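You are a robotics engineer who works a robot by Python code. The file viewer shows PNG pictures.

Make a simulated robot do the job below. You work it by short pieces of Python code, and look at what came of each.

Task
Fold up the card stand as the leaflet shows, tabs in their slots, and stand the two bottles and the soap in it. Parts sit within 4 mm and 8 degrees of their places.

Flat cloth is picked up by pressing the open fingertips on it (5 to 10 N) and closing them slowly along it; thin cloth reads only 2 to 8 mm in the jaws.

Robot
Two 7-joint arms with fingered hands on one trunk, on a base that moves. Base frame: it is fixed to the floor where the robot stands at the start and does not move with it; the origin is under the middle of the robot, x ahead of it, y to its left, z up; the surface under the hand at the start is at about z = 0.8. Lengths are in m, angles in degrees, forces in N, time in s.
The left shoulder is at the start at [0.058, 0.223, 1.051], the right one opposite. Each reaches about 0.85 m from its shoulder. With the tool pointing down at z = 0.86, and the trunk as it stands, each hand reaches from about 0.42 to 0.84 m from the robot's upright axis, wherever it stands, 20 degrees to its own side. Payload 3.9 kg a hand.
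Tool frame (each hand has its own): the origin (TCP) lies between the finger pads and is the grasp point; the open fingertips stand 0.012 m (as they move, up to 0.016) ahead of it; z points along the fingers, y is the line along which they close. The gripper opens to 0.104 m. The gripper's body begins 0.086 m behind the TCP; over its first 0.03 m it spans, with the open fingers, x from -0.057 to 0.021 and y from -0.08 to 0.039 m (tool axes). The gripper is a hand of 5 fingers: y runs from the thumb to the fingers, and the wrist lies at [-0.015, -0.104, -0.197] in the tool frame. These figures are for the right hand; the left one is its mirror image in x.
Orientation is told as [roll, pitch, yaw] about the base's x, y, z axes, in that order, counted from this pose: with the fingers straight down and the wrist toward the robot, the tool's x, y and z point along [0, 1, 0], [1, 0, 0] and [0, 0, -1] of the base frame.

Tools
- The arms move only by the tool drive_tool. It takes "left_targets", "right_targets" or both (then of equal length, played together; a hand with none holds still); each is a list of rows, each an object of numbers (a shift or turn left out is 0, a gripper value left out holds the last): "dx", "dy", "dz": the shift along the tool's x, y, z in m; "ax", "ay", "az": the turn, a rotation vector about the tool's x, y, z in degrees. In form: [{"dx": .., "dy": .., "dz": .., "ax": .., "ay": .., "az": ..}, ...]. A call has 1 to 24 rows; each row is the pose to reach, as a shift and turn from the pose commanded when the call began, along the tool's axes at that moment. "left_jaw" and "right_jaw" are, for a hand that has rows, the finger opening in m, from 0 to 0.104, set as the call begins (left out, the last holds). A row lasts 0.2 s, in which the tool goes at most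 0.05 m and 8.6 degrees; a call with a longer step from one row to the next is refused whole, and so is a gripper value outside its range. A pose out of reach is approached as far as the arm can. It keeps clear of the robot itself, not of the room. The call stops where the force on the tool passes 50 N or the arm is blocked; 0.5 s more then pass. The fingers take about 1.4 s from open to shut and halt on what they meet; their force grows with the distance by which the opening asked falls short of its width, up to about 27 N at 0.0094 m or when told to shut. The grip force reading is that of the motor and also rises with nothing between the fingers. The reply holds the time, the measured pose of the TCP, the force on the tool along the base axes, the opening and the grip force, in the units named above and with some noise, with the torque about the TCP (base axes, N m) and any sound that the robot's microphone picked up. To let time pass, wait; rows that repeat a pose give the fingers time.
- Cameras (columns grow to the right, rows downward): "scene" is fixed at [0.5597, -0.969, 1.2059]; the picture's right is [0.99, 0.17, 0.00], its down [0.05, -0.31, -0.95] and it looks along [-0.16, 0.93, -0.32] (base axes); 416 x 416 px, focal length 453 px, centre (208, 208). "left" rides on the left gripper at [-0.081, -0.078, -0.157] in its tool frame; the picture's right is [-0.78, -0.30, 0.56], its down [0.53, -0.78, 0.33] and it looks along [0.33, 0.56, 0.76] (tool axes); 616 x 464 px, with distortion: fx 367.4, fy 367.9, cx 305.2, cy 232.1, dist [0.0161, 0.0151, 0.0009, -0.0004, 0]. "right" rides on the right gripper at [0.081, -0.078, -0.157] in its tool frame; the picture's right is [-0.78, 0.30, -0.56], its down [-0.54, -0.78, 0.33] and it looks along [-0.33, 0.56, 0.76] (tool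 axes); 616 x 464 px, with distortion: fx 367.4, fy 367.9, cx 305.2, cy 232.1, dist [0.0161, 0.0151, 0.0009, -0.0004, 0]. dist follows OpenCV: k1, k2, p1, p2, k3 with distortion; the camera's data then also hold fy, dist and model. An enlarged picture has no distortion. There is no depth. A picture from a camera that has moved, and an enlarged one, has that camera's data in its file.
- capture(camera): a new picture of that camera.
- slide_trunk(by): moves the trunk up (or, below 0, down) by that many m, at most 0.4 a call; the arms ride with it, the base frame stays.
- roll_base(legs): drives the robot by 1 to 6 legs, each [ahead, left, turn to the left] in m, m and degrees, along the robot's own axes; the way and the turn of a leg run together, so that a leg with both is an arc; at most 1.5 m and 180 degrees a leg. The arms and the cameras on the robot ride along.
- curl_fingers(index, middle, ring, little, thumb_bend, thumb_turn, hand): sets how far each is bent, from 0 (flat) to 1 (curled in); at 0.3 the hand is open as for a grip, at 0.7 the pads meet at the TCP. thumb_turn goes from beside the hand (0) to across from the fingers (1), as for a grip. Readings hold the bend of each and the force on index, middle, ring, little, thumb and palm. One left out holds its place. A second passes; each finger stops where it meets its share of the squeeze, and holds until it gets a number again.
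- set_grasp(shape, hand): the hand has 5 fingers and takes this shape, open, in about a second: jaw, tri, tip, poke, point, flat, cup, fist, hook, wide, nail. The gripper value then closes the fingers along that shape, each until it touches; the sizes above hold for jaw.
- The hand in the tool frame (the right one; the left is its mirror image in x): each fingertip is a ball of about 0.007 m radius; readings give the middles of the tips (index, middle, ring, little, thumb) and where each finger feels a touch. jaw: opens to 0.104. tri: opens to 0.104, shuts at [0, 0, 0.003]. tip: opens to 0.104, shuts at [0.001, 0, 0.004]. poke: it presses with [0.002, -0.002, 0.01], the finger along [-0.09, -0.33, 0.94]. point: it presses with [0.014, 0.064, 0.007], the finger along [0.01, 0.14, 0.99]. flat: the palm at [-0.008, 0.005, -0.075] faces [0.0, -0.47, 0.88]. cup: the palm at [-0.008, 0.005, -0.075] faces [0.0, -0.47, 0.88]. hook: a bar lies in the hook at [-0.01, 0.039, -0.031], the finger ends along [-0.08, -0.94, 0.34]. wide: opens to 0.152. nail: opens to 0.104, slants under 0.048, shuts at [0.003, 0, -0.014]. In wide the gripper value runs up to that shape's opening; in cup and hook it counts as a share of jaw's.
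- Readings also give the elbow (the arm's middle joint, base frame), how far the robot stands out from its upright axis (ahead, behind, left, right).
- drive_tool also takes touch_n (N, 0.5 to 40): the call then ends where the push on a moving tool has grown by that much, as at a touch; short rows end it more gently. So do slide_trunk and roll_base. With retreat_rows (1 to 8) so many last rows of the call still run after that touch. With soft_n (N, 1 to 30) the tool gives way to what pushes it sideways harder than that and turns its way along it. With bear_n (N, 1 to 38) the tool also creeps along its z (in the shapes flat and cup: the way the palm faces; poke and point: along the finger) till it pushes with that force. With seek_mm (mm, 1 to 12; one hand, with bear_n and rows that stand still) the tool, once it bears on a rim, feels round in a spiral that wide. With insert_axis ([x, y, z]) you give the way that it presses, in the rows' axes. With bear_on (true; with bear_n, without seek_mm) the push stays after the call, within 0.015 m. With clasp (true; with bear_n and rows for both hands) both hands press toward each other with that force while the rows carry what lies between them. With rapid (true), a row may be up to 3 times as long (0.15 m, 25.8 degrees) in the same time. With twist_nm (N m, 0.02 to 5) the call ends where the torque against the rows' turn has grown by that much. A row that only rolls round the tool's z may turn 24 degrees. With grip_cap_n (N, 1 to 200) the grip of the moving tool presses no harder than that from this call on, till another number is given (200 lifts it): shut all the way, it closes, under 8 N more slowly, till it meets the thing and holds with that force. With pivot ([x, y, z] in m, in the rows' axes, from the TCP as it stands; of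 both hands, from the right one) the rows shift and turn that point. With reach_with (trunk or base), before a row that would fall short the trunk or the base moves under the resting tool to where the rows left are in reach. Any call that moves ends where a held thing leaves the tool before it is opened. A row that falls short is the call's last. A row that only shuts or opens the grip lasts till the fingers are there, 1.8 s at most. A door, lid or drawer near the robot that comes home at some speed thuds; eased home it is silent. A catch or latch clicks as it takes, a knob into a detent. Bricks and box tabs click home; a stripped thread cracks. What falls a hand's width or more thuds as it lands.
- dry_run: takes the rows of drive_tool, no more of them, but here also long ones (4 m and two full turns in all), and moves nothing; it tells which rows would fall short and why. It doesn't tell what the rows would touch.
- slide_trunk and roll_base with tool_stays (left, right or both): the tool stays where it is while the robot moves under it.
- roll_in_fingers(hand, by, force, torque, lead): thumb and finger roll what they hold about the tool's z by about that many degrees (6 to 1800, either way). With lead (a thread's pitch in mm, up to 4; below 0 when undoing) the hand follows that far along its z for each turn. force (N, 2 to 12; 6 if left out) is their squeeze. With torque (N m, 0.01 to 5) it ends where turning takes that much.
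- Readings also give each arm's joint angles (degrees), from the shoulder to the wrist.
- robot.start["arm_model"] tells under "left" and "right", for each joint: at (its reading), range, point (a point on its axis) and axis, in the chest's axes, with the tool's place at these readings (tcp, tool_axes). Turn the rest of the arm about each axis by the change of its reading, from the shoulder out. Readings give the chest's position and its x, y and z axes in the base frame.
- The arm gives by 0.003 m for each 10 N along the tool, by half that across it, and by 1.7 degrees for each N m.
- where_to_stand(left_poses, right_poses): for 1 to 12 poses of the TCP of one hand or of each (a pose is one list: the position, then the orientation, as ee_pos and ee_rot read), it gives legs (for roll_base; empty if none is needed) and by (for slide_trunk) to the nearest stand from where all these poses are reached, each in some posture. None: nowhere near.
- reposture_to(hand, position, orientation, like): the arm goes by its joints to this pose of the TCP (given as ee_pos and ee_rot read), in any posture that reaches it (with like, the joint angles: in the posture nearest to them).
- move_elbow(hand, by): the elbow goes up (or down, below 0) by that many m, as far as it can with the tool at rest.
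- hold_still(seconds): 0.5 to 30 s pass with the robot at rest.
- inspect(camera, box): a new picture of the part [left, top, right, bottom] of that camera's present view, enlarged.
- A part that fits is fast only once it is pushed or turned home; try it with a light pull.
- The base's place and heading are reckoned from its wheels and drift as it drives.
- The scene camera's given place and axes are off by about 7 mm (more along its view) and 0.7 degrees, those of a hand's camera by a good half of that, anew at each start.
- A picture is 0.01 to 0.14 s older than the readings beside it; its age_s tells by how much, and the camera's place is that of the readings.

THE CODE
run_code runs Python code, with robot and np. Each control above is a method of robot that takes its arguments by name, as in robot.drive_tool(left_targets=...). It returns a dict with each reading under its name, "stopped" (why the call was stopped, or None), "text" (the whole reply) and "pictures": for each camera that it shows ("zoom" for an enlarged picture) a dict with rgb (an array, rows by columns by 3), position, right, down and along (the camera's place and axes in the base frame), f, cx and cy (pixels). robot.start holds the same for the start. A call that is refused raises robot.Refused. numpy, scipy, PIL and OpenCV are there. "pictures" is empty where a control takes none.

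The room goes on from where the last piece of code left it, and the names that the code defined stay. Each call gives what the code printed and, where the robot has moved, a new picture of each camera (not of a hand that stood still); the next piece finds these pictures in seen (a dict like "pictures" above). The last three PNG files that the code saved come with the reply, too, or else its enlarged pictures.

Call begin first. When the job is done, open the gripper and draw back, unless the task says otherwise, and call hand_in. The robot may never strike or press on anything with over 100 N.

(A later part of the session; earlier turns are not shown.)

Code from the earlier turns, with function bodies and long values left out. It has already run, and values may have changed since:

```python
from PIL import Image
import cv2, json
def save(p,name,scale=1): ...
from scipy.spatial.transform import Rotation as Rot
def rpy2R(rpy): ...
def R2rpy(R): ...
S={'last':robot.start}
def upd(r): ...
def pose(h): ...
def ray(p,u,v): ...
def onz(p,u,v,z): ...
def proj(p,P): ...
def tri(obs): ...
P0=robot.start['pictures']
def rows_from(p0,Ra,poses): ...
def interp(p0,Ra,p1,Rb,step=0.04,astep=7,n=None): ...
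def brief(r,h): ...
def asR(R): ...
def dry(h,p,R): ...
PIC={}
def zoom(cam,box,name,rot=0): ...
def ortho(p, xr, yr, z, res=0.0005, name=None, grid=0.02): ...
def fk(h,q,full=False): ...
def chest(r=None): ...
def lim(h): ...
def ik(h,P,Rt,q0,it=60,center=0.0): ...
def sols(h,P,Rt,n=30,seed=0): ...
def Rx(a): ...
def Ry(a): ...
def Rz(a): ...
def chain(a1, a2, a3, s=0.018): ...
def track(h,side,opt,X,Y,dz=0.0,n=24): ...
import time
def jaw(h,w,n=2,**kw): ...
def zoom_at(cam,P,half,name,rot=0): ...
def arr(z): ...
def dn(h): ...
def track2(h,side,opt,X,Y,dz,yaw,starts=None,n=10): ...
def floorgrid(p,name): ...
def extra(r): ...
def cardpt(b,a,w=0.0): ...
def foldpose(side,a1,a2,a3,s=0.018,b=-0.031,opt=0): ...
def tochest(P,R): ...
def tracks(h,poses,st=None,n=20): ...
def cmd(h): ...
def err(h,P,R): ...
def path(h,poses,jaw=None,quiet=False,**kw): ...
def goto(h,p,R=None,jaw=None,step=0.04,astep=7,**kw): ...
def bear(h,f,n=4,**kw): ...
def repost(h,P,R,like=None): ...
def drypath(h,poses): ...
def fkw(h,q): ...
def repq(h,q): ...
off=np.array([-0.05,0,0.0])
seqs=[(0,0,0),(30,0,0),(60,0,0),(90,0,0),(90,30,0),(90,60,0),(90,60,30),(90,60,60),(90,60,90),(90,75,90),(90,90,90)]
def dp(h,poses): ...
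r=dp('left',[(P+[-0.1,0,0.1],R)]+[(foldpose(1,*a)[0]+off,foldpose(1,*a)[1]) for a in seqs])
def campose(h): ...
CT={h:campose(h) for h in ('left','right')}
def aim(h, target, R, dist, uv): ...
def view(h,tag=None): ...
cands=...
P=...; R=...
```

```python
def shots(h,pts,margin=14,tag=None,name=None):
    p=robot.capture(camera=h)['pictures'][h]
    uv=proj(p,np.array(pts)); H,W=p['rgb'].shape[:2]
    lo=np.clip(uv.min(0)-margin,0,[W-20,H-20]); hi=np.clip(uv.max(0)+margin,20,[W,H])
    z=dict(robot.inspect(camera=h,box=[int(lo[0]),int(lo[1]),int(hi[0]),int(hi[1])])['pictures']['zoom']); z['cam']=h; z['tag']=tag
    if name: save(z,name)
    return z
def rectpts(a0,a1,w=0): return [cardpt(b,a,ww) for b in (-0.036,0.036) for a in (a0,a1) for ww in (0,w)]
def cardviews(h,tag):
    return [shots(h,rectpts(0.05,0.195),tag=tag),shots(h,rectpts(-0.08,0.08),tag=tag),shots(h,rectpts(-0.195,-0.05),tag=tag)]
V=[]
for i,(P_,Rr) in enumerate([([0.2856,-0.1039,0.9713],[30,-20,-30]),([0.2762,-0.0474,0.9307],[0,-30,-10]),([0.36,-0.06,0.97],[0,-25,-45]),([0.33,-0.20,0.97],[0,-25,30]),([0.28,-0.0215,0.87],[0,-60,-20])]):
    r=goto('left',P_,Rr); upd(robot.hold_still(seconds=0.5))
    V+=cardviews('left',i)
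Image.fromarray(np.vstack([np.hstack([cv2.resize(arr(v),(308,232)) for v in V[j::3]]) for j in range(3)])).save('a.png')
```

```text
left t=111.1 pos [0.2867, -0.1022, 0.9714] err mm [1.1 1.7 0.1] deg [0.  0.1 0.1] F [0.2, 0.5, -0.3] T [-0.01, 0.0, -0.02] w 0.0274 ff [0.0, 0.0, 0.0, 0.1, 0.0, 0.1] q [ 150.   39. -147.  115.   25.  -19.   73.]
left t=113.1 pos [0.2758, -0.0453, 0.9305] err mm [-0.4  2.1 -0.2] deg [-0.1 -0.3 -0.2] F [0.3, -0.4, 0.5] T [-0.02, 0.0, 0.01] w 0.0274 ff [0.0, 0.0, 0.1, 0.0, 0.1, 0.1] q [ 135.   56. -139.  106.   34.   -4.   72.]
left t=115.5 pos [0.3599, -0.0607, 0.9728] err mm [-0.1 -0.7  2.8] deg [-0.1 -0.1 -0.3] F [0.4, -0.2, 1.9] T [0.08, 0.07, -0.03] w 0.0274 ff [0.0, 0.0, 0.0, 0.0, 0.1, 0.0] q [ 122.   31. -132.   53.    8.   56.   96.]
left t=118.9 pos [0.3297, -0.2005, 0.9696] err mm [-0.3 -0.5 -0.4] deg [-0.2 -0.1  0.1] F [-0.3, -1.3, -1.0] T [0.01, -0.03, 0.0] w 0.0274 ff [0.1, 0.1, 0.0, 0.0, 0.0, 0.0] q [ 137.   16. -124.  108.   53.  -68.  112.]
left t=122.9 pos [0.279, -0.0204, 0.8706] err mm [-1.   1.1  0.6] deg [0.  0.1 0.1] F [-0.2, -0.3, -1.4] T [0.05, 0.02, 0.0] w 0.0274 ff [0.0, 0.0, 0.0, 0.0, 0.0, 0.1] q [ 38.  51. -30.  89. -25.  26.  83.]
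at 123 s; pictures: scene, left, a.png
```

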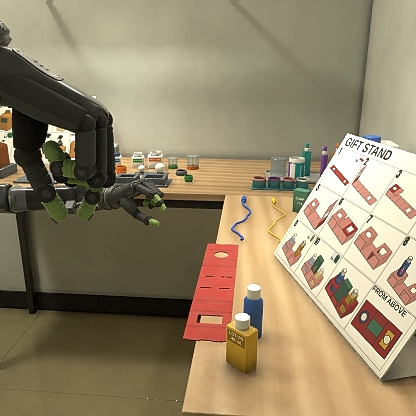

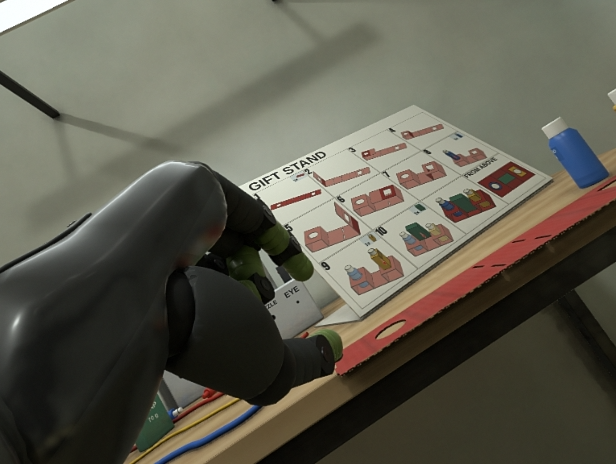

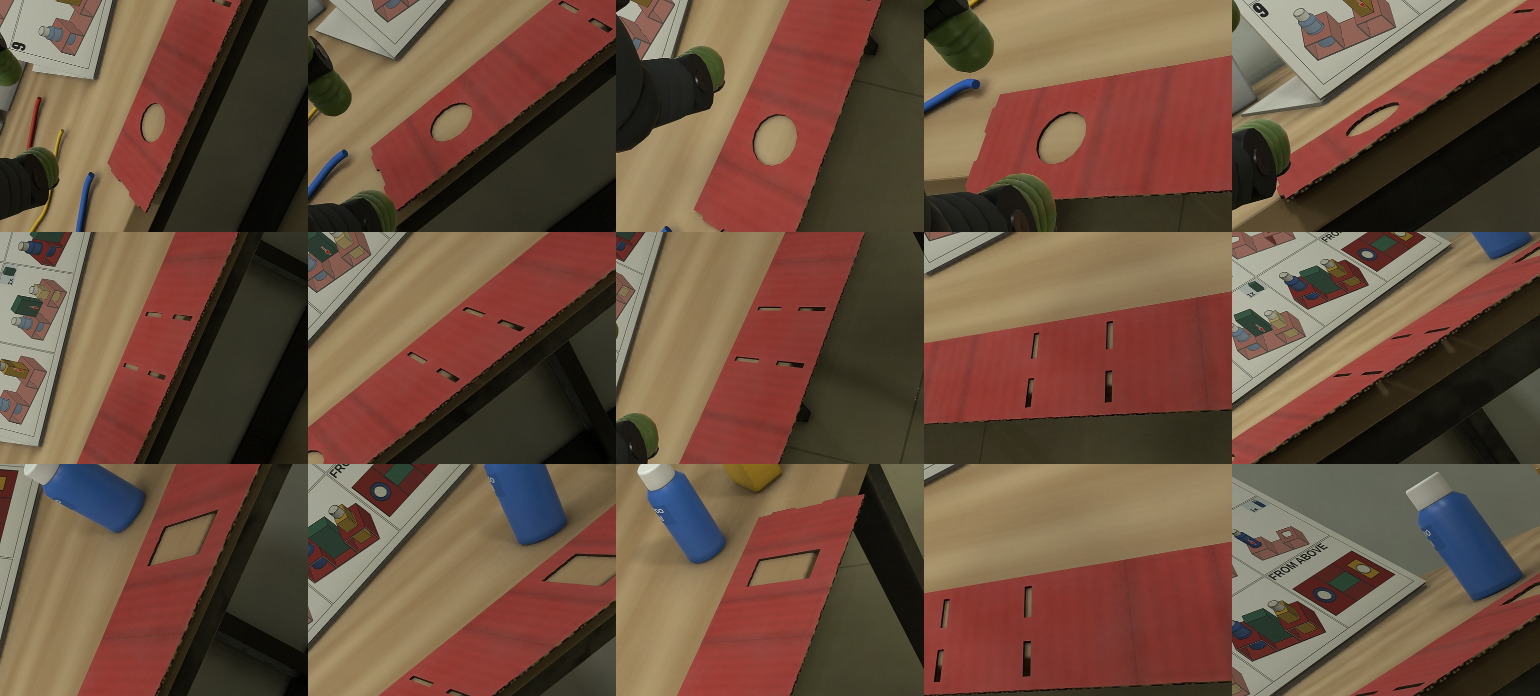

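```python
from scipy.optimize import least_squares
from scipy.ndimage import map_coordinates, gaussian_filter
DIM=dict(W=0.036,L=0.190,tab=0.0025,sa=0.024,sw=0.002,s0=0.0075,s1=0.0285,hc=0.132,hr=0.016,wc=0.132,wa=0.0125,wb=0.021)
def outline(D):
    pts=[];nr=[]
    def seg(p,q,n,k):
        for t in np.linspace(0,1,k): pts.append(np.array(p)*(1-t)+np.array(q)*t); nr.append(n)
    for s in (1,-1):
        seg((s*D['W'],-0.185),(s*D['W'],0.185),(s,0),60)
        seg((-0.006,s*D['L']),(0.006,s*D['L']),(0,s),5)
        for t in (1,-1):
            seg((t*0.030,s*D['L']),(t*0.034,s*D['L']),(0,s),3)
            seg((t*0.012,s*(D['L']+D['tab'])),(t*0.024,s*(D['L']+D['tab'])),(0,s),5)
            seg((t*0.010,s*D['sa']+D['sw']),(t*0.026,s*D['sa']+D['sw']),(0,-1),6)
            seg((t*0.010,s*D['sa']-D['sw']),(t*0.026,s*D['sa']-D['sw']),(0,1),6)
            seg((t*D['s0'],s*D['sa']-0.0005),(t*D['s0'],s*D['sa']+0.0005),(t,0),2)
            seg((t*D['s1'],s*D['sa']-0.0005),(t*D['s1'],s*D['sa']+0.0005),(-t,0),2)
        seg((-0.018,-D['wc']+s*D['wa']),(0.018,-D['wc']+s*D['wa']),(0,-s),10)
        seg((s*D['wb'],-D['wc']-0.01),(s*D['wb'],-D['wc']+0.01),(-s,0),8)
    for a in np.arange(0,360,10):
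        c,s_=np.cos(np.radians(a)),np.sin(np.radians(a)); pts.append(np.array([D['hr']*c,D['hc']+D['hr']*s_])); nr.append((-c,-s_))
    return np.array(pts),np.array(nr,float)
EXT={'left':np.zeros(6),'right':np.zeros(6),'scene':np.zeros(6)}
def fixcam(p,e=None):
    if e is None: e=EXT[p['cam']]
    M=np.stack([p['right'],p['down'],p['along']],1)
    q=dict(p); q['position']=np.array(p['position'])+M@e[:3]; M2=M@Rot.from_rotvec(e[3:]).as_matrix()
    q['right'],q['down'],q['along']=M2.T; return q
def pj(p,P):
    if p.get('dist') is not None: return proj(p,P)
    P=np.atleast_2d(P)-p['position']; a=P@p['along']
    return np.stack([P@p['right']/a*p['f']+p['cx'],P@p['down']/a*p.get('fy',p['f'])+p['cy']],1)
def redness(p):
    if 'red' not in p:
        im=arr(p).astype(float); p['red']=gaussian_filter(im[...,0]-im[...,1],0.8)
    return p['red']
def findedges(p,pc,P3,N3,rng_mm):
    red=redness(p); H,W=red.shape
    uv=pj(pc,P3); T3=np.cross(N3[1],N3[0]); t=pj(pc,P3+0.001*T3)-uv; n0=pj(pc,P3+0.001*N3[0])-uv
    t/=np.linalg.norm(t,axis=1)[:,None]+1e-9; n=np.stack([t[:,1],-t[:,0]],1); n*=np.sign((n*n0).sum(1))[:,None]
    K=max(3,rng_mm*0.001*pc['f']/np.median(np.linalg.norm(P3-pc['position'],axis=1)))
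    s=np.arange(-K-2,K+2.01,0.25); out=[]
    for i in range(len(P3)):
        xy=uv[i]+s[:,None]*n[i]
        if xy.min()<1 or xy[:,0].max()>W-2 or xy[:,1].max()>H-2: continue
        v=map_coordinates(red,[xy[:,1],xy[:,0]],order=1); g=v[:-12]-v[12:]
        ok=(v[:-12]>55)&(v[12:]<45); g=np.where(ok,g,0); j=g.argmax()
        if g[j]<30: continue
        mid=(v[j]+v[j+12])/2; k=j+np.argmax(v[j:j+13]<mid); ss=s[k-1]+0.25*(v[k-1]-mid)/(v[k-1]-v[k]+1e-9)
        out.append((i,*(uv[i]+ss*n[i]),*n[i]))
    return np.array(out).reshape(-1,5)
def flat3(x,D):
    o,n=outline(D); Rw=Rz(x[3])
    return np.c_[o,np.zeros(len(o))]@Rw.T+x[:3],(np.c_[n,np.zeros(len(n))]@Rw.T,np.tile([0,0,1.],(len(o),1)))
def fitflat(V,x0,fitext=False,fitdim=False,ranges=(12,6,3,1.5,1.0),cam='left',wz=0):
    keys=list(DIM); x=np.r_[x0,EXT[cam],[DIM[k] for k in keys]]; xi=x.copy()
    free=np.r_[[True]*4,[fitext]*6,[fitdim]*len(keys)]
    for rg in ranges:
        P3,N3=flat3(x,dict(zip(keys,x[10:]))); E=[findedges(v,fixcam(v,x[4:10]),P3,N3,rg) for v in V]
        def res(y):
            xx=x.copy(); xx[free]=y; P3,_=flat3(xx,dict(zip(keys,xx[10:]))); o=[]
            for v,e in zip(V,E):
                if len(e)==0: continue
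                pc=fixcam(v,xx[4:10]); idx=e[:,0].astype(int)
                o.append(((pj(pc,P3[idx])-e[:,1:3])*e[:,3:5]).sum(1)*np.linalg.norm(P3[idx]-pc['position'],axis=1)/pc['f']*1000)
            o.append(xx[4:7]/0.004*0.5); o.append(xx[7:10]/0.007*0.5); o.append((xx[10:]-xi[10:])/0.001*0.3); o.append([(xx[2]-xi[2])*1000*wz])
            return np.concatenate(o)
        s=least_squares(res,x[free],loss='soft_l1',f_scale=max(0.3,rg/6),x_scale='jac'); x[free]=s.x
    print('n',sum(len(e) for e in E),'med err mm %.2f'%np.median(np.abs(s.fun)),'pose',x[:4],'ext',x[4:7]*1000,np.degrees(x[7:10]))
    return x,dict(zip(keys,x[10:]))
x,_=fitflat(V,[0.4462,-0.185,0.8025,3.45],ranges=(15,10,6,3))
x,D=fitflat(V,x[:4],fitext=True,fitdim=True,ranges=(4,2,1.5,1))
print({k:round(v*1000,2) for k,v in D.items()})
for i in range(5):
    old=EXT['left'].copy(); EXT['left']=x[4:10].copy(); fitflat(V[3*i:3*i+3],x[:4],ranges=(2,1)); EXT['left']=old
```

```text
n 1611 med err mm 0.79 pose [ 0.442  -0.1893  0.7992  3.7964] ext [0. 0. 0.] [0. 0. 0.]
n 1634 med err mm 0.32 pose [ 0.4431 -0.189   0.8019  5.1551] ext [ 3.7026 -4.1742  8.4791] [-0.7613 -0.3406 -0.6771]
{'W': np.float64(35.24), 'L': np.float64(187.07), 'tab': np.float64(2.05), 'sa': np.float64(23.59), 'sw': np.float64(1.84), 's0': np.float64(7.38), 's1': np.float64(27.86), 'hc': np.float64(129.58), 'hr': np.float64(15.63), 'wc': np.float64(129.09), 'wa': np.float64(12.41), 'wb': np.float64(20.5)}
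n 322 med err mm 0.09 pose [ 0.4493 -0.1883  0.7967  5.2751] ext [ 3.7026 -4.1742  8.4791] [-0.7613 -0.3406 -0.6771]
n 358 med err mm 0.13 pose [ 0.45   -0.1905  0.7974  5.0811] ext [ 3.7026 -4.1742  8.4791] [-0.7613 -0.3406 -0.6771]
n 324 med err mm 0.11 pose [ 0.4475 -0.1924  0.797   4.9963] ext [ 3.7026 -4.1742  8.4791] [-0.7613 -0.3406 -0.6771]
n 324 med err mm 0.09 pose [ 0.4463 -0.1863  0.7967  5.3759] ext [ 3.7026 -4.1742  8.4791] [-0.7613 -0.3406 -0.6771]
n 309 med err mm 0.22 pose [ 0.4501 -0.1913  0.8003  5.5889] ext [ 3.7026 -4.1742  8.4791] [-0.7613 -0.3406 -0.6771]
at 123 s; pictures: none, as the robot has not moved
```

```python
def mk(k,tag): 
    p=dict(PIC[k]); p['cam']='left'; p['tag']=tag; return p
G=[([mk('L2z',10),mk('L2z2',10),mk('L3a',11),mk('L3b',11),mk('L3c',11),dict(P0['left'],cam='left',tag=12),mk('L1',13)],[0.488,0.1255,0.803,2.4]),
   (V,[0.445,-0.189,0.803,4.5])]
def fitall(G,ranges=(8,4,2,1.2,1),cam='left',zfix=0.803):
    keys=list(DIM); tags=sorted({v['tag'] for g in G for v in g[0]}); ng=len(G)
    x=np.r_[EXT[cam],[DIM[k] for k in keys],np.concatenate([g[1] for g in G]),np.zeros(6*len(tags))]; xi=x.copy(); o1=6+len(keys); o2=o1+4*ng
    def cams(xx,v): j=o2+6*tags.index(v['tag']); return fixcam(v,xx[:6]+xx[j:j+6])
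    for rg in ranges:
        D=dict(zip(keys,x[6:o1])); E=[]
        for gi,g in enumerate(G):
            P3,N3=flat3(x[o1+4*gi:o1+4*gi+4],D); E.append([findedges(v,cams(x,v),P3,N3,rg) for v in g[0]])
        def res(xx):
            D=dict(zip(keys,xx[6:o1])); o=[]
            for gi,g in enumerate(G):
                P3,_=flat3(xx[o1+4*gi:o1+4*gi+4],D)
                for v,e in zip(g[0],E[gi]):
                    if len(e)==0: continue
                    pc=cams(xx,v); idx=e[:,0].astype(int)
                    d=((pj(pc,P3[idx])-e[:,1:3])*e[:,3:5]).sum(1)*np.linalg.norm(P3[idx]-pc['position'],axis=1)/pc['f']*1000
                    fs=max(0.2,rg/6); o.append(np.sign(d)*np.sqrt(2*(np.sqrt(1+(d/fs)**2)-1))*0.4)
                o.append([(xx[o1+4*gi+2]-zfix)/0.0007])
            o.append(xx[:3]/[0.003,0.003,0.005]); o.append(xx[3:6]/0.006); o.append((xx[6:o1]-xi[6:o1])/0.002)
            o.append((xx[o2:].reshape(-1,6)/[0.0007,0.0007,0.0007,0.002,0.002,0.002]).ravel())
            return np.concatenate(o)
        s=least_squares(res,x,x_scale='jac',max_nfev=15); x=s.x
    print('ext',x[:3]*1000,np.degrees(x[3:6])); print({k:round(float(v)*1000,2) for k,v in zip(keys,x[6:o1])}); print(x[o1:o2].reshape(-1,4))
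    for t,d in zip(tags,x[o2:].reshape(-1,6)): print(t,np.round(d[:3]*1000,1),np.round(np.degrees(d[3:]),2))
    return x[:6],dict(zip(keys,x[6:o1])),x[o1:o2].reshape(-1,4)
t0=time.time(); e,D,PS=fitall(G); print(time.time()-t0)
```

```text
ext [-0.2842 -1.1846  3.2079] [-0.0538 -0.0661 -0.5148]
{'W': 35.87, 'L': 189.82, 'tab': 2.06, 'sa': 23.92, 'sw': 1.88, 's0': 7.52, 's1': 28.34, 'hc': 131.48, 'hr': 15.92, 'wc': 131.47, 'wa': 12.78, 'wb': 20.74}
[[ 0.4908  0.1236  0.8032  2.8739]
 [ 0.443  -0.1896  0.8026  4.5514]]
0 [-0.9 -0.1 -0.3] [ 0.   -0.04  0.01]
1 [-0.2  0.4 -0.2] [-0.07 -0.01 -0.01]
2 [0.7 0.5 0.6] [-0.01  0.01 -0.02]
3 [ 0.5 -0.3  0.2] [ 0.06  0.03 -0.  ]
4 [-0.3 -0.7 -0.1] [ 0.03  0.03 -0.02]
10 [ 0.2  0.1 -0.2] [-0.06 -0.02 -0.09]
11 [-0.   0.2  0.4] [ 0.04 -0.01  0.05]
12 [ 0.1 -0.3 -0.1] [0.04 0.   0.02]
13 [-0.1  0.1 -0.2] [-0.05 -0.    0.  ]
20.636030197143555
at 123 s; pictures: none, as the robot has not moved
```

```python
EXT['left']=e.copy(); DIM.update({k:float(v) for k,v in D.items()})
CARD=dict(c=np.array([0.443,-0.1896]),yaw=4.55,z=0.8028)
LW,LT,LI=0.0355,0.048,0.0345
r=jaw('right',0.012)
PH=cardpt(0.016,-0.046,0.011)
Rh=rpy2R([0,0,75])
for q in sols('right',*tochest(PH+[0,0,0.12],Rh),n=30): print(np.round(q),fkw('right',q)[2][3])
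dp('right',[(PH+[-0.02,-0.1,0.2],rpy2R([0,0,50])),(PH+[0,0,0.12],Rh),(PH,Rh)])
```

```text
[ 92.   6. -45.  43.  65. -78. -24.] [ 0.2549 -0.5468  1.0281]
[101.  11. -74.  43.  92. -68. -21.] [ 0.2633 -0.5698  1.0702]
[ 111.   11. -101.   43.  119.  -58.  -24.] [ 0.2589 -0.5736  1.1145]
[ 113.   11. -107.   43.  -55.   56.  154.] [ 0.2565 -0.5723  1.1239]
[  86.   -7.   -7.   43. -151.   89.  146.] [ 0.2254 -0.4944  0.9996]
right hand would fall short: row 1, 2, 3 (row 1: joint 2 at its end (1 is at the shoulder); short by 0.011 m and 1.0 degrees; another posture of the arm reaches the last pose; with reach_with the robot looks for a place from which the rows are in reach)
right fingertips at the last pose, as now bent (base frame): [[0.466, -0.221, 0.811], [0.471, -0.239, 0.862], [0.485, -0.247, 0.871], [0.496, -0.251, 0.877], [0.46, -0.247, 0.811]]
at 124 s; pictures: scene, right
```

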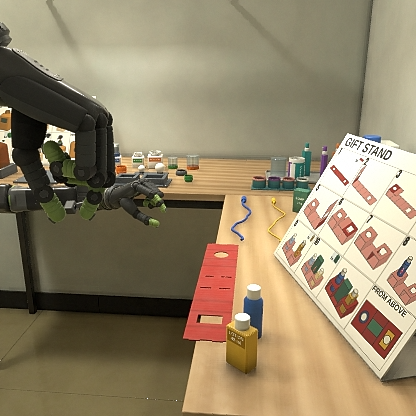

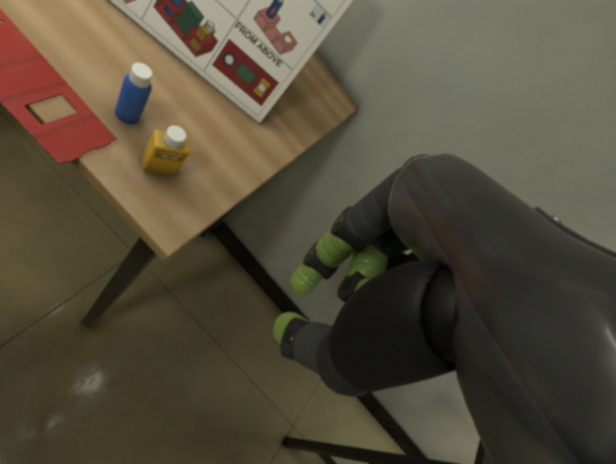

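```python
try:
    r=repost('right',[0.40,-0.40,1.10],[0,0,45],like=[100,30,-60,70,-110,85,-170])
except robot.Refused as ex: print(ex)
dp('right',[(PH+[0,0,0.2],Rh),(PH,Rh)])
```

```text
right  [0.3999, -0.4004, 1.1003] [ 112.   37.  -63.   86. -100.   92. -153.] (array([-0.0001, -0.0004,  0.0003]), array([-0.2121, -0.0707,  0.0002]))
right hand would fall short: row 1, 2 (row 1: joint 7 at its end (1 is at the shoulder); short by 0.098 m and 16.0 degrees; another posture of the arm reaches the last pose; with reach_with the robot looks for a place from which the rows are in reach)
right fingertips at the last pose, as now bent (base frame): [[0.465, -0.221, 0.81], [0.47, -0.239, 0.861], [0.485, -0.247, 0.87], [0.495, -0.251, 0.876], [0.459, -0.248, 0.811]]
at 129 s; pictures: scene, right
```

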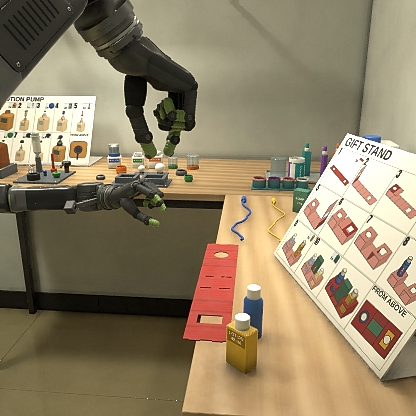

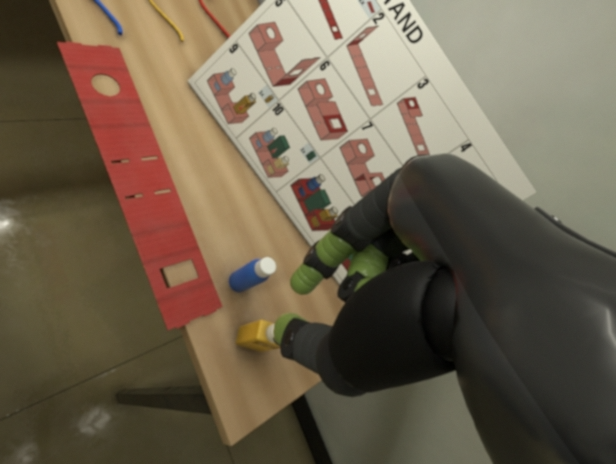

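```python
VR=cardviews('right',20)
r=goto('right',[0.36,-0.28,1.0],[0,0,10]); upd(robot.hold_still(seconds=0.5)); VR+=cardviews('right',21)
r=goto('right',[0.30,-0.36,0.97],[0,-25,35]); upd(robot.hold_still(seconds=0.5)); VR+=cardviews('right',22)
r=goto('right',[0.33,-0.42,1.10],[0,0,50])
try:
    r=repost('right',[0.33,-0.40,1.10],[0,0,65],like=[105,30,-65,85,85,-85,5])
except robot.Refused as ex: print(ex)
dp('right',[(PH+[0,0,0.2],Rh),(PH,Rh)])
```

```text
right t=131.2 pos [0.3591, -0.2809, 1.0012] err mm [-0.9 -0.9  1.2] deg [-0.   0.1 -0.2] F [-0.3, 0.0, -1.1] T [-0.02, 0.03, 0.01] w 0.0115 ff [0.0, 0.1, 0.0, 0.0, 0.0, 0.0] q [ 108.   17.  -77.   86. -119.  100. -103.]
right t=133.3 pos [0.299, -0.3607, 0.97] err mm [-1.  -0.7  0. ] deg [ 0.1 -0.1 -0.1] F [-0.7, 0.3, 0.2] T [-0.01, -0.04, 0.0] w 0.0115 ff [0.1, 0.1, 0.0, 0.0, 0.0, 0.0] q [ 100.   44.  -80.  133. -143.   84. -101.]
right t=135.3 pos [0.3284, -0.4205, 1.1002] err mm [-1.6 -0.5  0.2] deg [ 0.1 -0.2  0.2] F [-0.7, 0.2, 0.4] T [-0.01, -0.01, 0.0] w 0.0115 ff [0.1, 0.0, 0.0, 0.0, 0.0, 0.1] q [ 117.   45.  -68.  101.  -90.   90. -147.]
right  [0.3288, -0.4002, 1.0992] [119.  43. -72.  95.  98. -84.  16.] (array([-0.0012, -0.0002, -0.0008]), array([-0.0484,  0.1329, -0.0001]))
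every row is in reach
right fingertips at the last pose, as now bent (base frame): [[0.465, -0.221, 0.81], [0.471, -0.239, 0.861], [0.485, -0.247, 0.87], [0.495, -0.251, 0.876], [0.459, -0.248, 0.811]]
at 142 s; pictures: scene, right, 204_zoom.png, 206_zoom.png, 208_zoom.png
```

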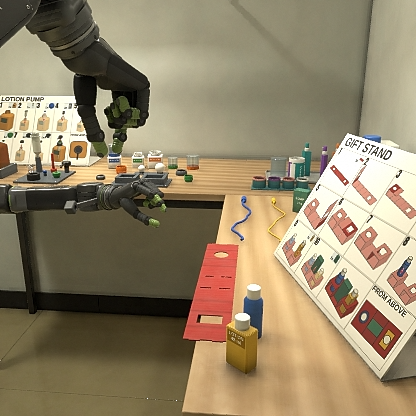

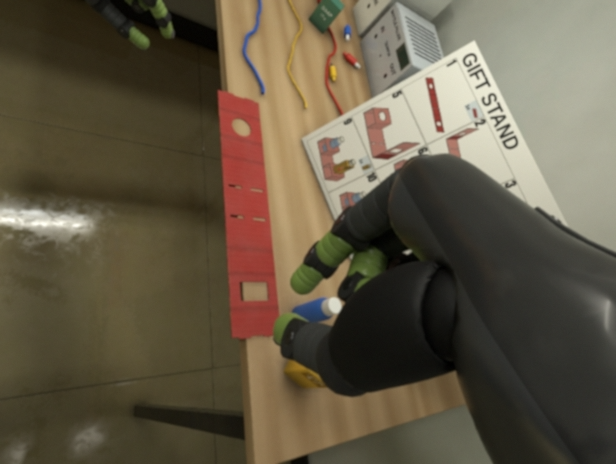

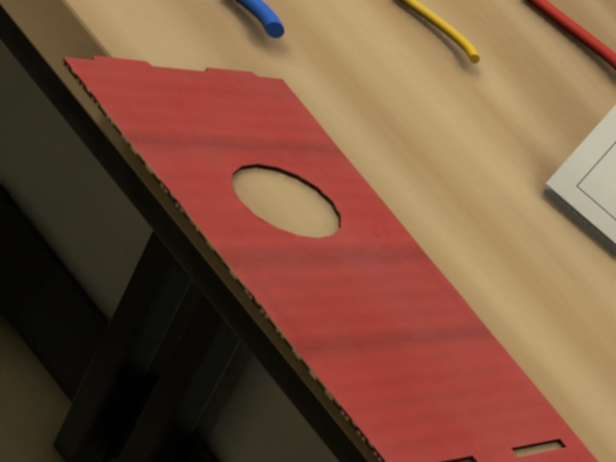

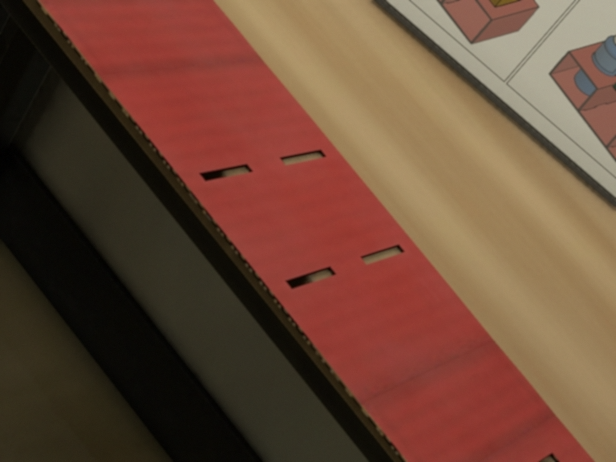

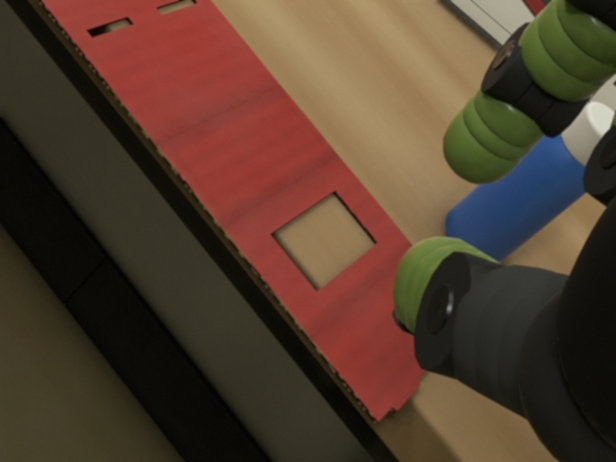

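```python
VR+=cardviews('right',23)
r=goto('right',PH+[-0.02,-0.02,0.16],Rh); upd(robot.hold_still(seconds=0.5)); VR+=cardviews('right',24)[:2]
r=goto('right',PH+[0,0,0.03],Rh); upd(robot.hold_still(seconds=0.5)); VR+=cardviews('right',25)[:2]
eR,DR,PSR=fitall([(VR,[0.443,-0.1896,0.8028,4.55])],cam='right',zfix=0.8028)
save(VR[-2],'a.png')
```

```text
right t=143.6 pos [0.4405, -0.2543, 0.973] err mm [-2.1 -0.1 -0.8] deg [-0.  -0.1  0. ] F [0.0, 0.0, -0.3] T [0.04, 0.0, 0.0] w 0.0115 ff [0.0, 0.0, 0.1, 0.1, 0.0, 0.1] q [105.  18. -75.  56.  93. -70. -14.]
right t=145.4 pos [0.4615, -0.2337, 0.8417] err mm [-1.1  0.5 -2.1] deg [-0.1  0.   0.1] F [-0.3, 0.5, 0.1] T [0.0, 0.0, 0.03] w 0.0115 ff [0.0, 0.0, 0.1, 0.0, 0.0, 0.0] q [ 93.  14. -78.  48.  91. -59. -21.]
ext [0.8576 0.4993 6.8738] [ 0.1125  0.0645 -0.1853]
{'W': 36.11, 'L': 190.97, 'tab': 2.12, 'sa': 24.06, 'sw': 1.8, 's0': 7.62, 's1': 28.39, 'hc': 132.17, 'hr': 15.98, 'wc': 132.26, 'wa': 12.82, 'wb': 20.69}
[[ 0.4427 -0.1898  0.8029  4.4034]]
20 [ 0.2  0.5 -0.3] [ 0.01  0.01 -0.09]
21 [-0.2 -0.3 -0.4] [ 0.05 -0.03  0.04]
22 [0.5 0.1 0.1] [ 0.02  0.02 -0.06]
23 [-0.5 -0.6  0.8] [ 0.   -0.03  0.05]
24 [-0.3  0.8 -0.8] [-0.11  0.01  0.05]
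25 [ 0.2 -0.6  0.7] [ 0.04  0.02 -0.01]
at 146 s; pictures: scene, right, a.png
```

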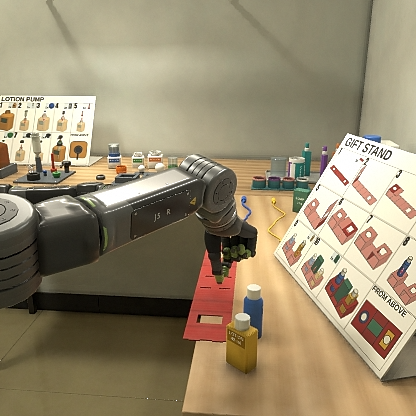

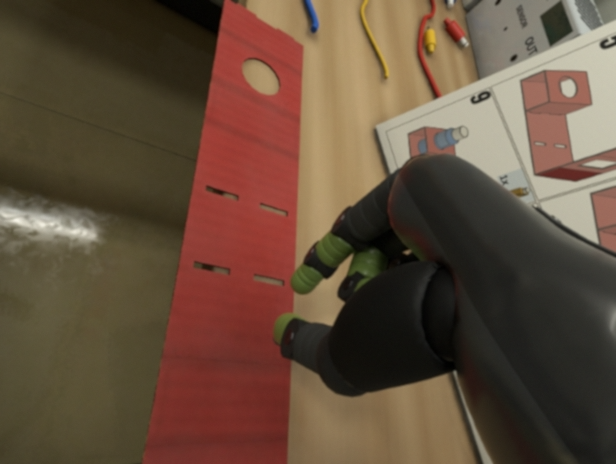

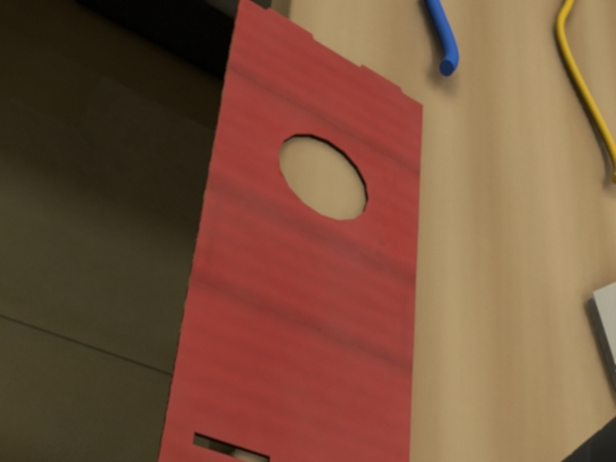

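```python
EXT['right']=eR.copy()
CARD=dict(c=np.array([0.4428,-0.1897]),yaw=4.5,z=0.8028)
LW,LT,LI=0.036,0.048,0.0347
DIM.update(W=0.036,L=0.1907,tab=0.0021,sa=0.024,sw=0.00185,hc=0.132,wc=0.132,hr=0.016)
r=goto('right',PH+[0,0,0.003],Rh,step=0.008)
r=bear('right',5,8,bear_on=True)
r=jaw('left',0.02)
P,R=foldpose(1,0,0,0,b=-0.0315)
r=goto('left',P+R@[0,0,-0.09]+[0,0,0.02],R)
r=goto('left',P+R@[0,0,-0.03],R,step=0.015)
print(r['left_fingertips'],r['right_wrist_force'])
```

```text
right t=147.1 pos [0.4626, -0.2334, 0.8158] err mm [ 0.   0.8 -1. ] deg [-0.1  0.   0. ] F [0.5, 1.5, -0.2] T [0.03, 0.02, 0.0] w 0.0115 ff [0.0, 0.1, 0.1, 0.1, 0.1, 0.0] q [ 91.  13. -77.  47.  90. -57. -22.]
right t=149.3 stop None pos [0.4615, -0.2349, 0.8118] rot [0.1, 0.1, 74.9] F [0.7, -1.4, 3.7] w 0.0126 gf 0.1 ff [0.0, 0.0, 0.0, 0.0, 3.4, 0.0]
left t=153.2 pos [0.3087, -0.0259, 0.8216] err mm [ 0.7 -0.1 -0.2] deg [-0. -0.  0.] F [0.1, -0.7, -0.3] T [-0.01, 0.01, -0.01] w 0.0171 ff [0.1, 0.0, 0.0, 0.1, 0.1, 0.0] q [ 24.   7.   3.  73. -22.  44.  36.]
left t=155.5 pos [0.3674, -0.022, 0.8022] err mm [-0.4 -0.9  0.4] deg [-0.1  0.2 -0.2] F [0.8, -0.1, -0.1] T [-0.04, 0.03, -0.02] w 0.0171 ff [0.0, 0.0, 0.0, 0.0, 0.0, 0.1] q [ 36.   4.   2.  53. -21.  52.  31.]
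[[0.0004, 0.0176, 0.0048], [0.0088, -0.0044, -0.0474], [0.0252, -0.0074, -0.0548], [0.036, -0.0083, -0.0616], [0.0002, -0.0182, 0.0032]] [-0.6, 0.0, 4.3]
at 156 s; pictures: scene, right, left
```

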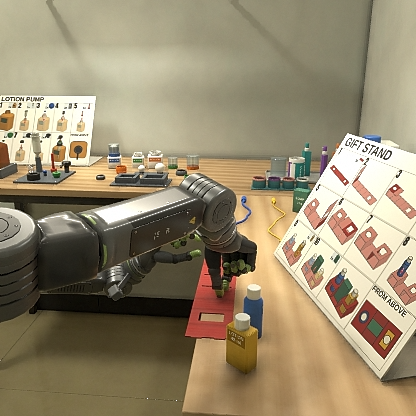

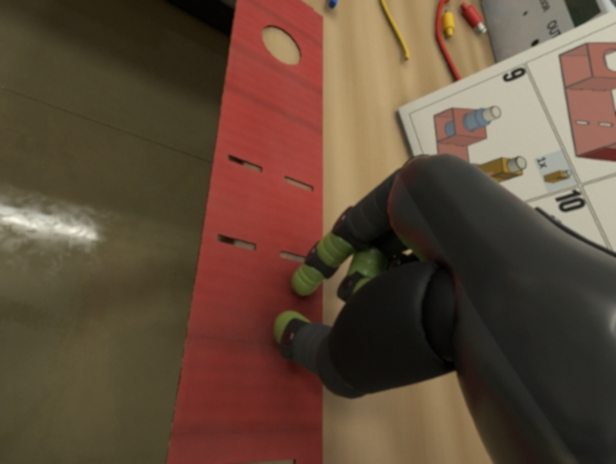

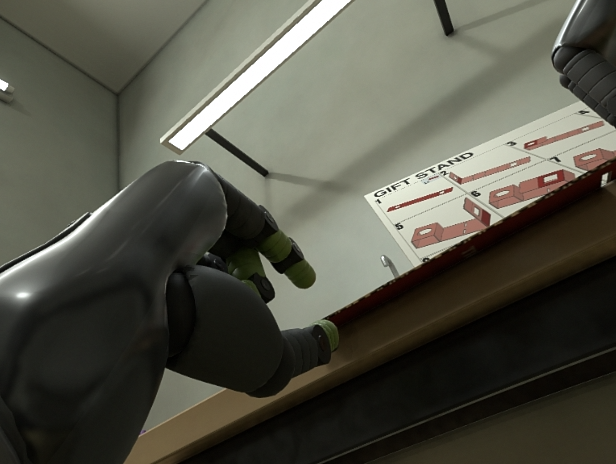

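```python
r=upd(robot.hold_still(seconds=1.0)); print(r['text'])
def draw(p,polys,name=None,col=(0,255,255)):
    im=arr(p).copy(); pc=fixcam(p)
    for pl in polys:
        pl=np.array(pl)
        if ((pl-pc['position'])@pc['along']).min()<0.02: continue
        uv=pj(pc,pl)
        if len(pl)==1: 
            rad=0.007*pc['f']/((pl[0]-pc['position'])@pc['along']); cv2.circle(im,tuple(np.round(uv[0]).astype(int)),int(round(rad)),(255,255,0),1,cv2.LINE_AA)
        else: cv2.polylines(im,[np.round(uv*16).astype(np.int32)],False,col,1,cv2.LINE_AA,4)
    if name: Image.fromarray(im).save(name)
    return im
def tips(h):
    p,R=pose(h); return np.array(S['last'][h+'_fingertips'])@R.T+p
def flatpolys(w=0):
    return [[cardpt(b,a,w) for b,a in [(-.036,-.1907),(-.036,.1907),(.036,.1907),(.036,-.1907),(-.036,-.1907)]]]+[[cardpt(-.036,a,w),cardpt(.036,a,w)] for a in (.072,.108,.156,-.072,-.108,-.156)]
z=shots('left',[cardpt(-0.036,0.2),cardpt(-0.036,0.08),*tips('left')[[0,4]]],margin=25)
draw(z,[[cardpt(-.036,0.08,w),cardpt(-.036,0.1907,w)] for w in (0,-0.002)]+[[t] for t in tips('left')[[0,4]]],'a.png'); save(z,'b.png')
z=shots('right',[cardpt(-0.036,-0.07),cardpt(0.036,-0.02),*tips('right')[[0,4]]],margin=25)
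draw(z,flatpolys()+[[t] for t in tips('right')[[0,4]]],'c.png');
```

```text
clock: 156.5
left_ee_pos: [0.3671, -0.0216, 0.8019]
left_ee_rot: [-16.4, -89.7, 20.8]
left_wrist_force: [0.4, -0.5, -0.7]
left_mean force: [-0.09, -0.16, -0.05]
left_wrist_torque: [-0.01, 0.02, -0.04]
left_grip_width: 0.0171
left_finger_force: 0.0
left_shape: tip
left_bend: [0.61, 0.93, 0.95, 0.96, 0.63, 1.0]
left_finger forces: [0.0, 0.0, 0.0, 0.0, 0.0, 0.0]
left_fingertips: [[0.0004, 0.0176, 0.0048], [0.0088, -0.0044, -0.0474], [0.0252, -0.0074, -0.0548], [0.036, -0.0083, -0.0616], [0.0002, -0.0182, 0.0032]]
left_joint angles: [36.4, 4.5, 2.2, 52.5, -21.4, 52.3, 30.6]
left_elbow: [-0.0895, -0.1626, 0.7736]
right_ee_pos: [0.4616, -0.235, 0.8149]
right_ee_rot: [0.1, -0.2, 75.2]
right_wrist_force: [0.0, -0.5, 5.4]
right_mean force: [-0.72, -0.64, 5.39]
right_still pressing with: 5
right_wrist_torque: [0.05, 0.01, -0.01]
right_grip_width: 0.0111
right_finger_force: 0.0
right_shape: tip
right_bend: [0.64, 0.93, 0.95, 0.96, 0.66, 1.0]
right_finger forces: [3.7, 0.0, 0.0, 0.0, 1.7, 0.0]
right_fingertips: [[-0.0001, 0.013, 0.0043], [-0.0093, -0.0037, -0.0467], [-0.0245, -0.0068, -0.0544], [-0.0361, -0.0076, -0.0621], [0.0002, -0.0152, 0.003]]
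right_touch: [[0.0034, 0.0146, 0.0119], -, -, -, [0.0036, -0.0167, 0.0125]]
right_joint angles: [90.4, 13.0, -77.2, 46.9, 89.5, -56.7, -22.2]
right_elbow: [0.2656, -0.5846, 1.0117]
trunk travel left (down, up): [-0.178, 0.213]
robot x, y, heading: [-0.1934, -0.4787, 24.0]
stands out: [0.761, 0.422, 0.329, 0.352]
chest position: [-0.1748, -0.4741, 1.0601]
chest axes: [[0.9014, 0.4008, -0.164], [-0.4064, 0.9137, -0.0003], [0.1498, 0.0669, 0.9865]]
at 157 s; pictures: scene, a.png, b.png, c.png
```

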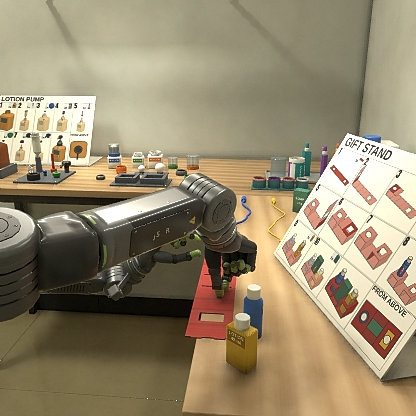

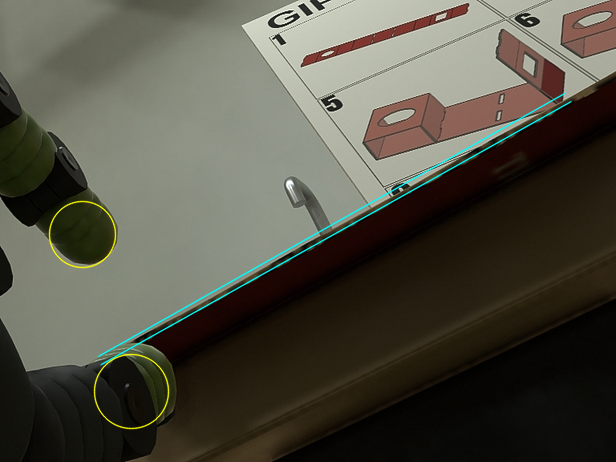

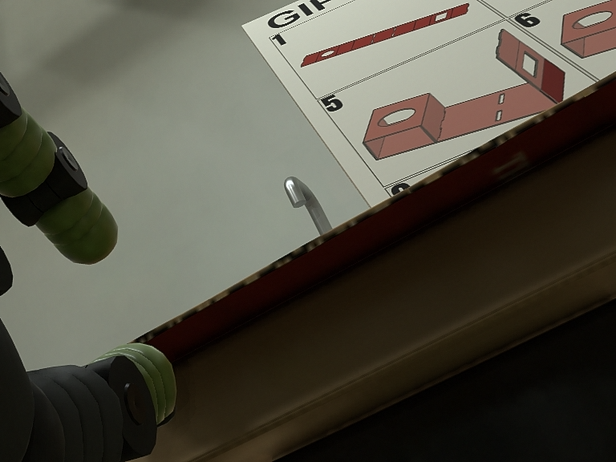

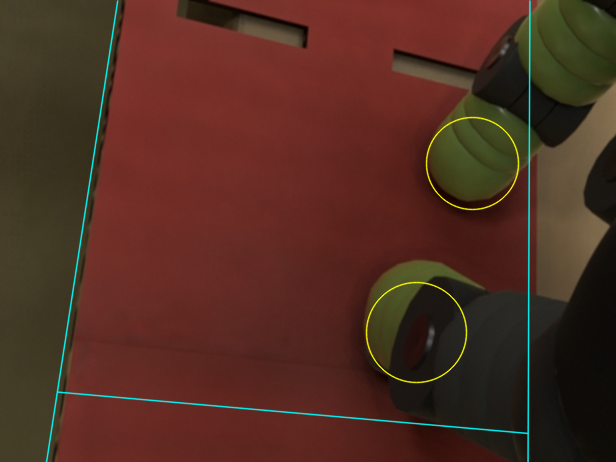

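```python
P,R=foldpose(1,0,0,0,b=-0.033)
r=goto('left',P+R@[0,0,-0.008],R,step=0.008)
r=goto('left',P,R,step=0.002,touch_n=3)
r=jaw('left',0.0,n=3,grip_cap_n=12); print(r['text'])
z=shots('left',[cardpt(-0.036,0.2),cardpt(-0.036,0.12),*tips('left')[[0,4]]],margin=35,name='a.png')
```

```text
left t=157.5 pos [0.3889, -0.0173, 0.8024] err mm [0.6 2.2 0.6] deg [-0.  -0.  -0.1] F [0.7, -0.6, -0.9] T [-0.01, 0.02, -0.04] w 0.0171 ff [0.0, 0.1, 0.0, 0.0, 0.0, 0.0] q [ 42.   4.   2.  44. -21.  55.  29.]
left t=159.0 pos [0.3962, -0.018, 0.8031] err mm [-0.   0.8  1.3] deg [-0.1  0.1 -0.2] F [-1.0, -0.5, -0.1] T [0.02, -0.03, 0.0] w 0.0171 ff [0.0, 0.0, 0.0, 0.1, 0.1, 0.0] q [ 44.   3.   2.  41. -21.  56.  28.]
clock: 160.6
left_ee_pos: [0.3965, -0.0183, 0.8028]
left_ee_rot: [-45.3, -90.0, 49.8]
left_wrist_force: [0.7, 0.7, 1.7]
left_mean force: [0.05, 0.13, 0.44]
left_wrist_torque: [-0.02, -0.03, 0.03]
left_grip_width: 0.0
left_finger_force: 12.1
left_shape: tip
left_bend: [0.7, 0.96, 0.98, 0.99, 0.71, 1.0]
left_finger forces: [11.9, 0.0, 0.0, 0.0, 10.5, 0.1]
left_fingertips: [[-0.0026, 0.0034, 0.0037], [0.0093, -0.0042, -0.052], [0.0249, -0.006, -0.06], [0.0368, -0.0085, -0.0666], [-0.0017, -0.0064, 0.0022]]
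left_touch: [[-0.0025, -0.0003, 0.0038], -, -, -, [-0.0009, -0.0024, 0.0026]]
left_joint angles: [43.5, 3.4, 2.2, 41.2, -21.1, 56.1, 28.0]
left_elbow: [-0.0546, -0.1527, 0.7935]
right_ee_pos: [0.4626, -0.2326, 0.8144]
right_ee_rot: [0.0, -0.3, 75.1]
right_wrist_force: [-1.9, -1.0, 4.7]
right_mean force: [-0.08, -0.32, 5.16]
right_still pressing with: 5
right_wrist_torque: [0.0, 0.02, 0.02]
right_grip_width: 0.011
right_finger_force: 0.0
right_shape: tip
right_bend: [0.64, 0.93, 0.95, 0.96, 0.66, 1.0]
right_finger forces: [2.6, 0.0, 0.1, 0.0, 2.6, 0.0]
right_fingertips: [[0.0, 0.0136, 0.0038], [-0.0096, -0.0029, -0.047], [-0.0245, -0.0068, -0.0544], [-0.0361, -0.0076, -0.0621], [0.0002, -0.0152, 0.003]]
right_touch: [[0.0031, 0.015, 0.0127], -, -, -, [0.0032, -0.0166, 0.0119]]
right_joint angles: [90.4, 12.8, -77.1, 46.6, 89.4, -56.7, -22.3]
right_elbow: [0.2648, -0.5802, 1.0086]
left joints allow a turn about the tool's z of: [200.0, -50.0]
trunk travel left (down, up): [-0.178, 0.213]
robot x, y, heading: [-0.1934, -0.4787, 24.0]
stands out: [0.762, 0.422, 0.319, 0.35]
chest position: [-0.1755, -0.4744, 1.0602]
chest axes: [[0.9013, 0.4008, -0.1642], [-0.4064, 0.9137, -0.0003], [0.1499, 0.067, 0.9864]]
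at 161 s; pictures: scene, left, a.png
```

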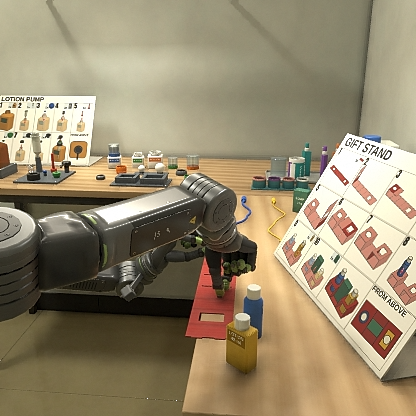

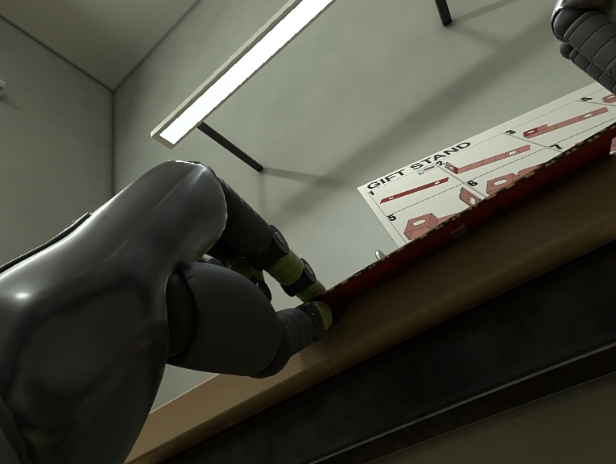

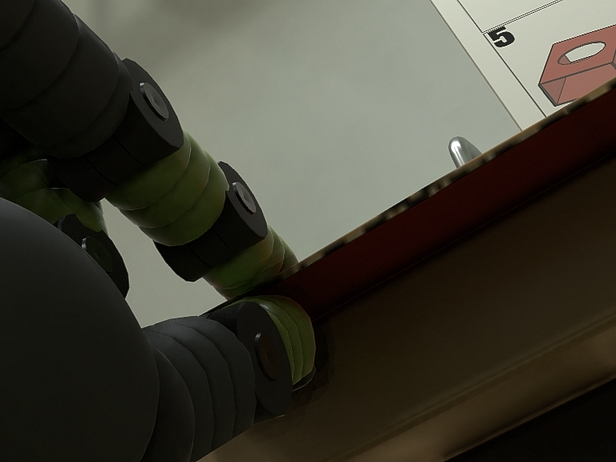

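```python
GS=dict(side=1,s=0.018,b=-0.033,opt=0,h='left')
def fp(a): return foldpose(GS['side'],*a,s=GS['s'],b=GS['b'],opt=GS['opt'])
def foldto(a0,a1,da=4,**kw):
    a0=np.array(a0,float);a1=np.array(a1,float)
    n=max(1,int(np.ceil(max(np.abs(np.cumsum(a1-a0)).max(),np.abs(a1-a0).max())/da)))
    return path(GS['h'],[fp(a0+(a1-a0)*i/n) for i in range(1,n+1)],**kw)
def meanF(h,t=1.0):
    r=upd(robot.hold_still(seconds=t)); print('meanF',r[h+'_mean force'],'T',r[h+'_wrist_torque'],'touch',r.get(h+'_touch'),'other',r[('left' if h=='right' else 'right')+'_mean force'],extra(r)); return r
r=foldto((0,0,0),(15,2,2),da=3); meanF('left')
r=foldto((15,2,2),(45,4,4),da=3); meanF('left')
zoom('right',[140,0,400,195],'a.png');
```

```text
left t=162.5 pos [0.397, -0.024, 0.8316] err mm [ 0.4 -0.9  0.6] deg [-0.   0.1  0.2] F [1.0, -1.1, 0.4] T [0.02, 0.0, -0.03] w 0.0 ff [11.2, 0.0, 0.0, 0.1, 11.2, 0.1] q [ 44.   8.  -3.  48. -28.  54.  23.]
meanF [0.22, -0.4, -0.24] T [0.04, -0.02, 0.03] touch [[-0.0034, -0.0002, 0.0042], None, None, None, [-0.0007, -0.0023, 0.0031]] other [-0.07, -0.08, 4.29] 
left t=166.4 pos [0.398, -0.0526, 0.8768] err mm [-0.9  0.3 -1.1] deg [-0.   0.2  0. ] F [0.7, -0.8, -1.6] T [-0.01, 0.01, -0.05] w 0.0 ff [11.7, 0.0, 0.0, 0.0, 11.7, 0.1] q [ 45.  18. -14.  64. -45.  47.  21.]
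meanF [0.31, -0.98, -1.48] T [0.01, 0.0, 0.02] touch [[-0.0029, 0.0003, 0.0044], None, None, None, [-0.0024, -0.0017, 0.0029]] other [0.0, 0.13, 5.89]
at 167 s; pictures: scene, left, a.png
```

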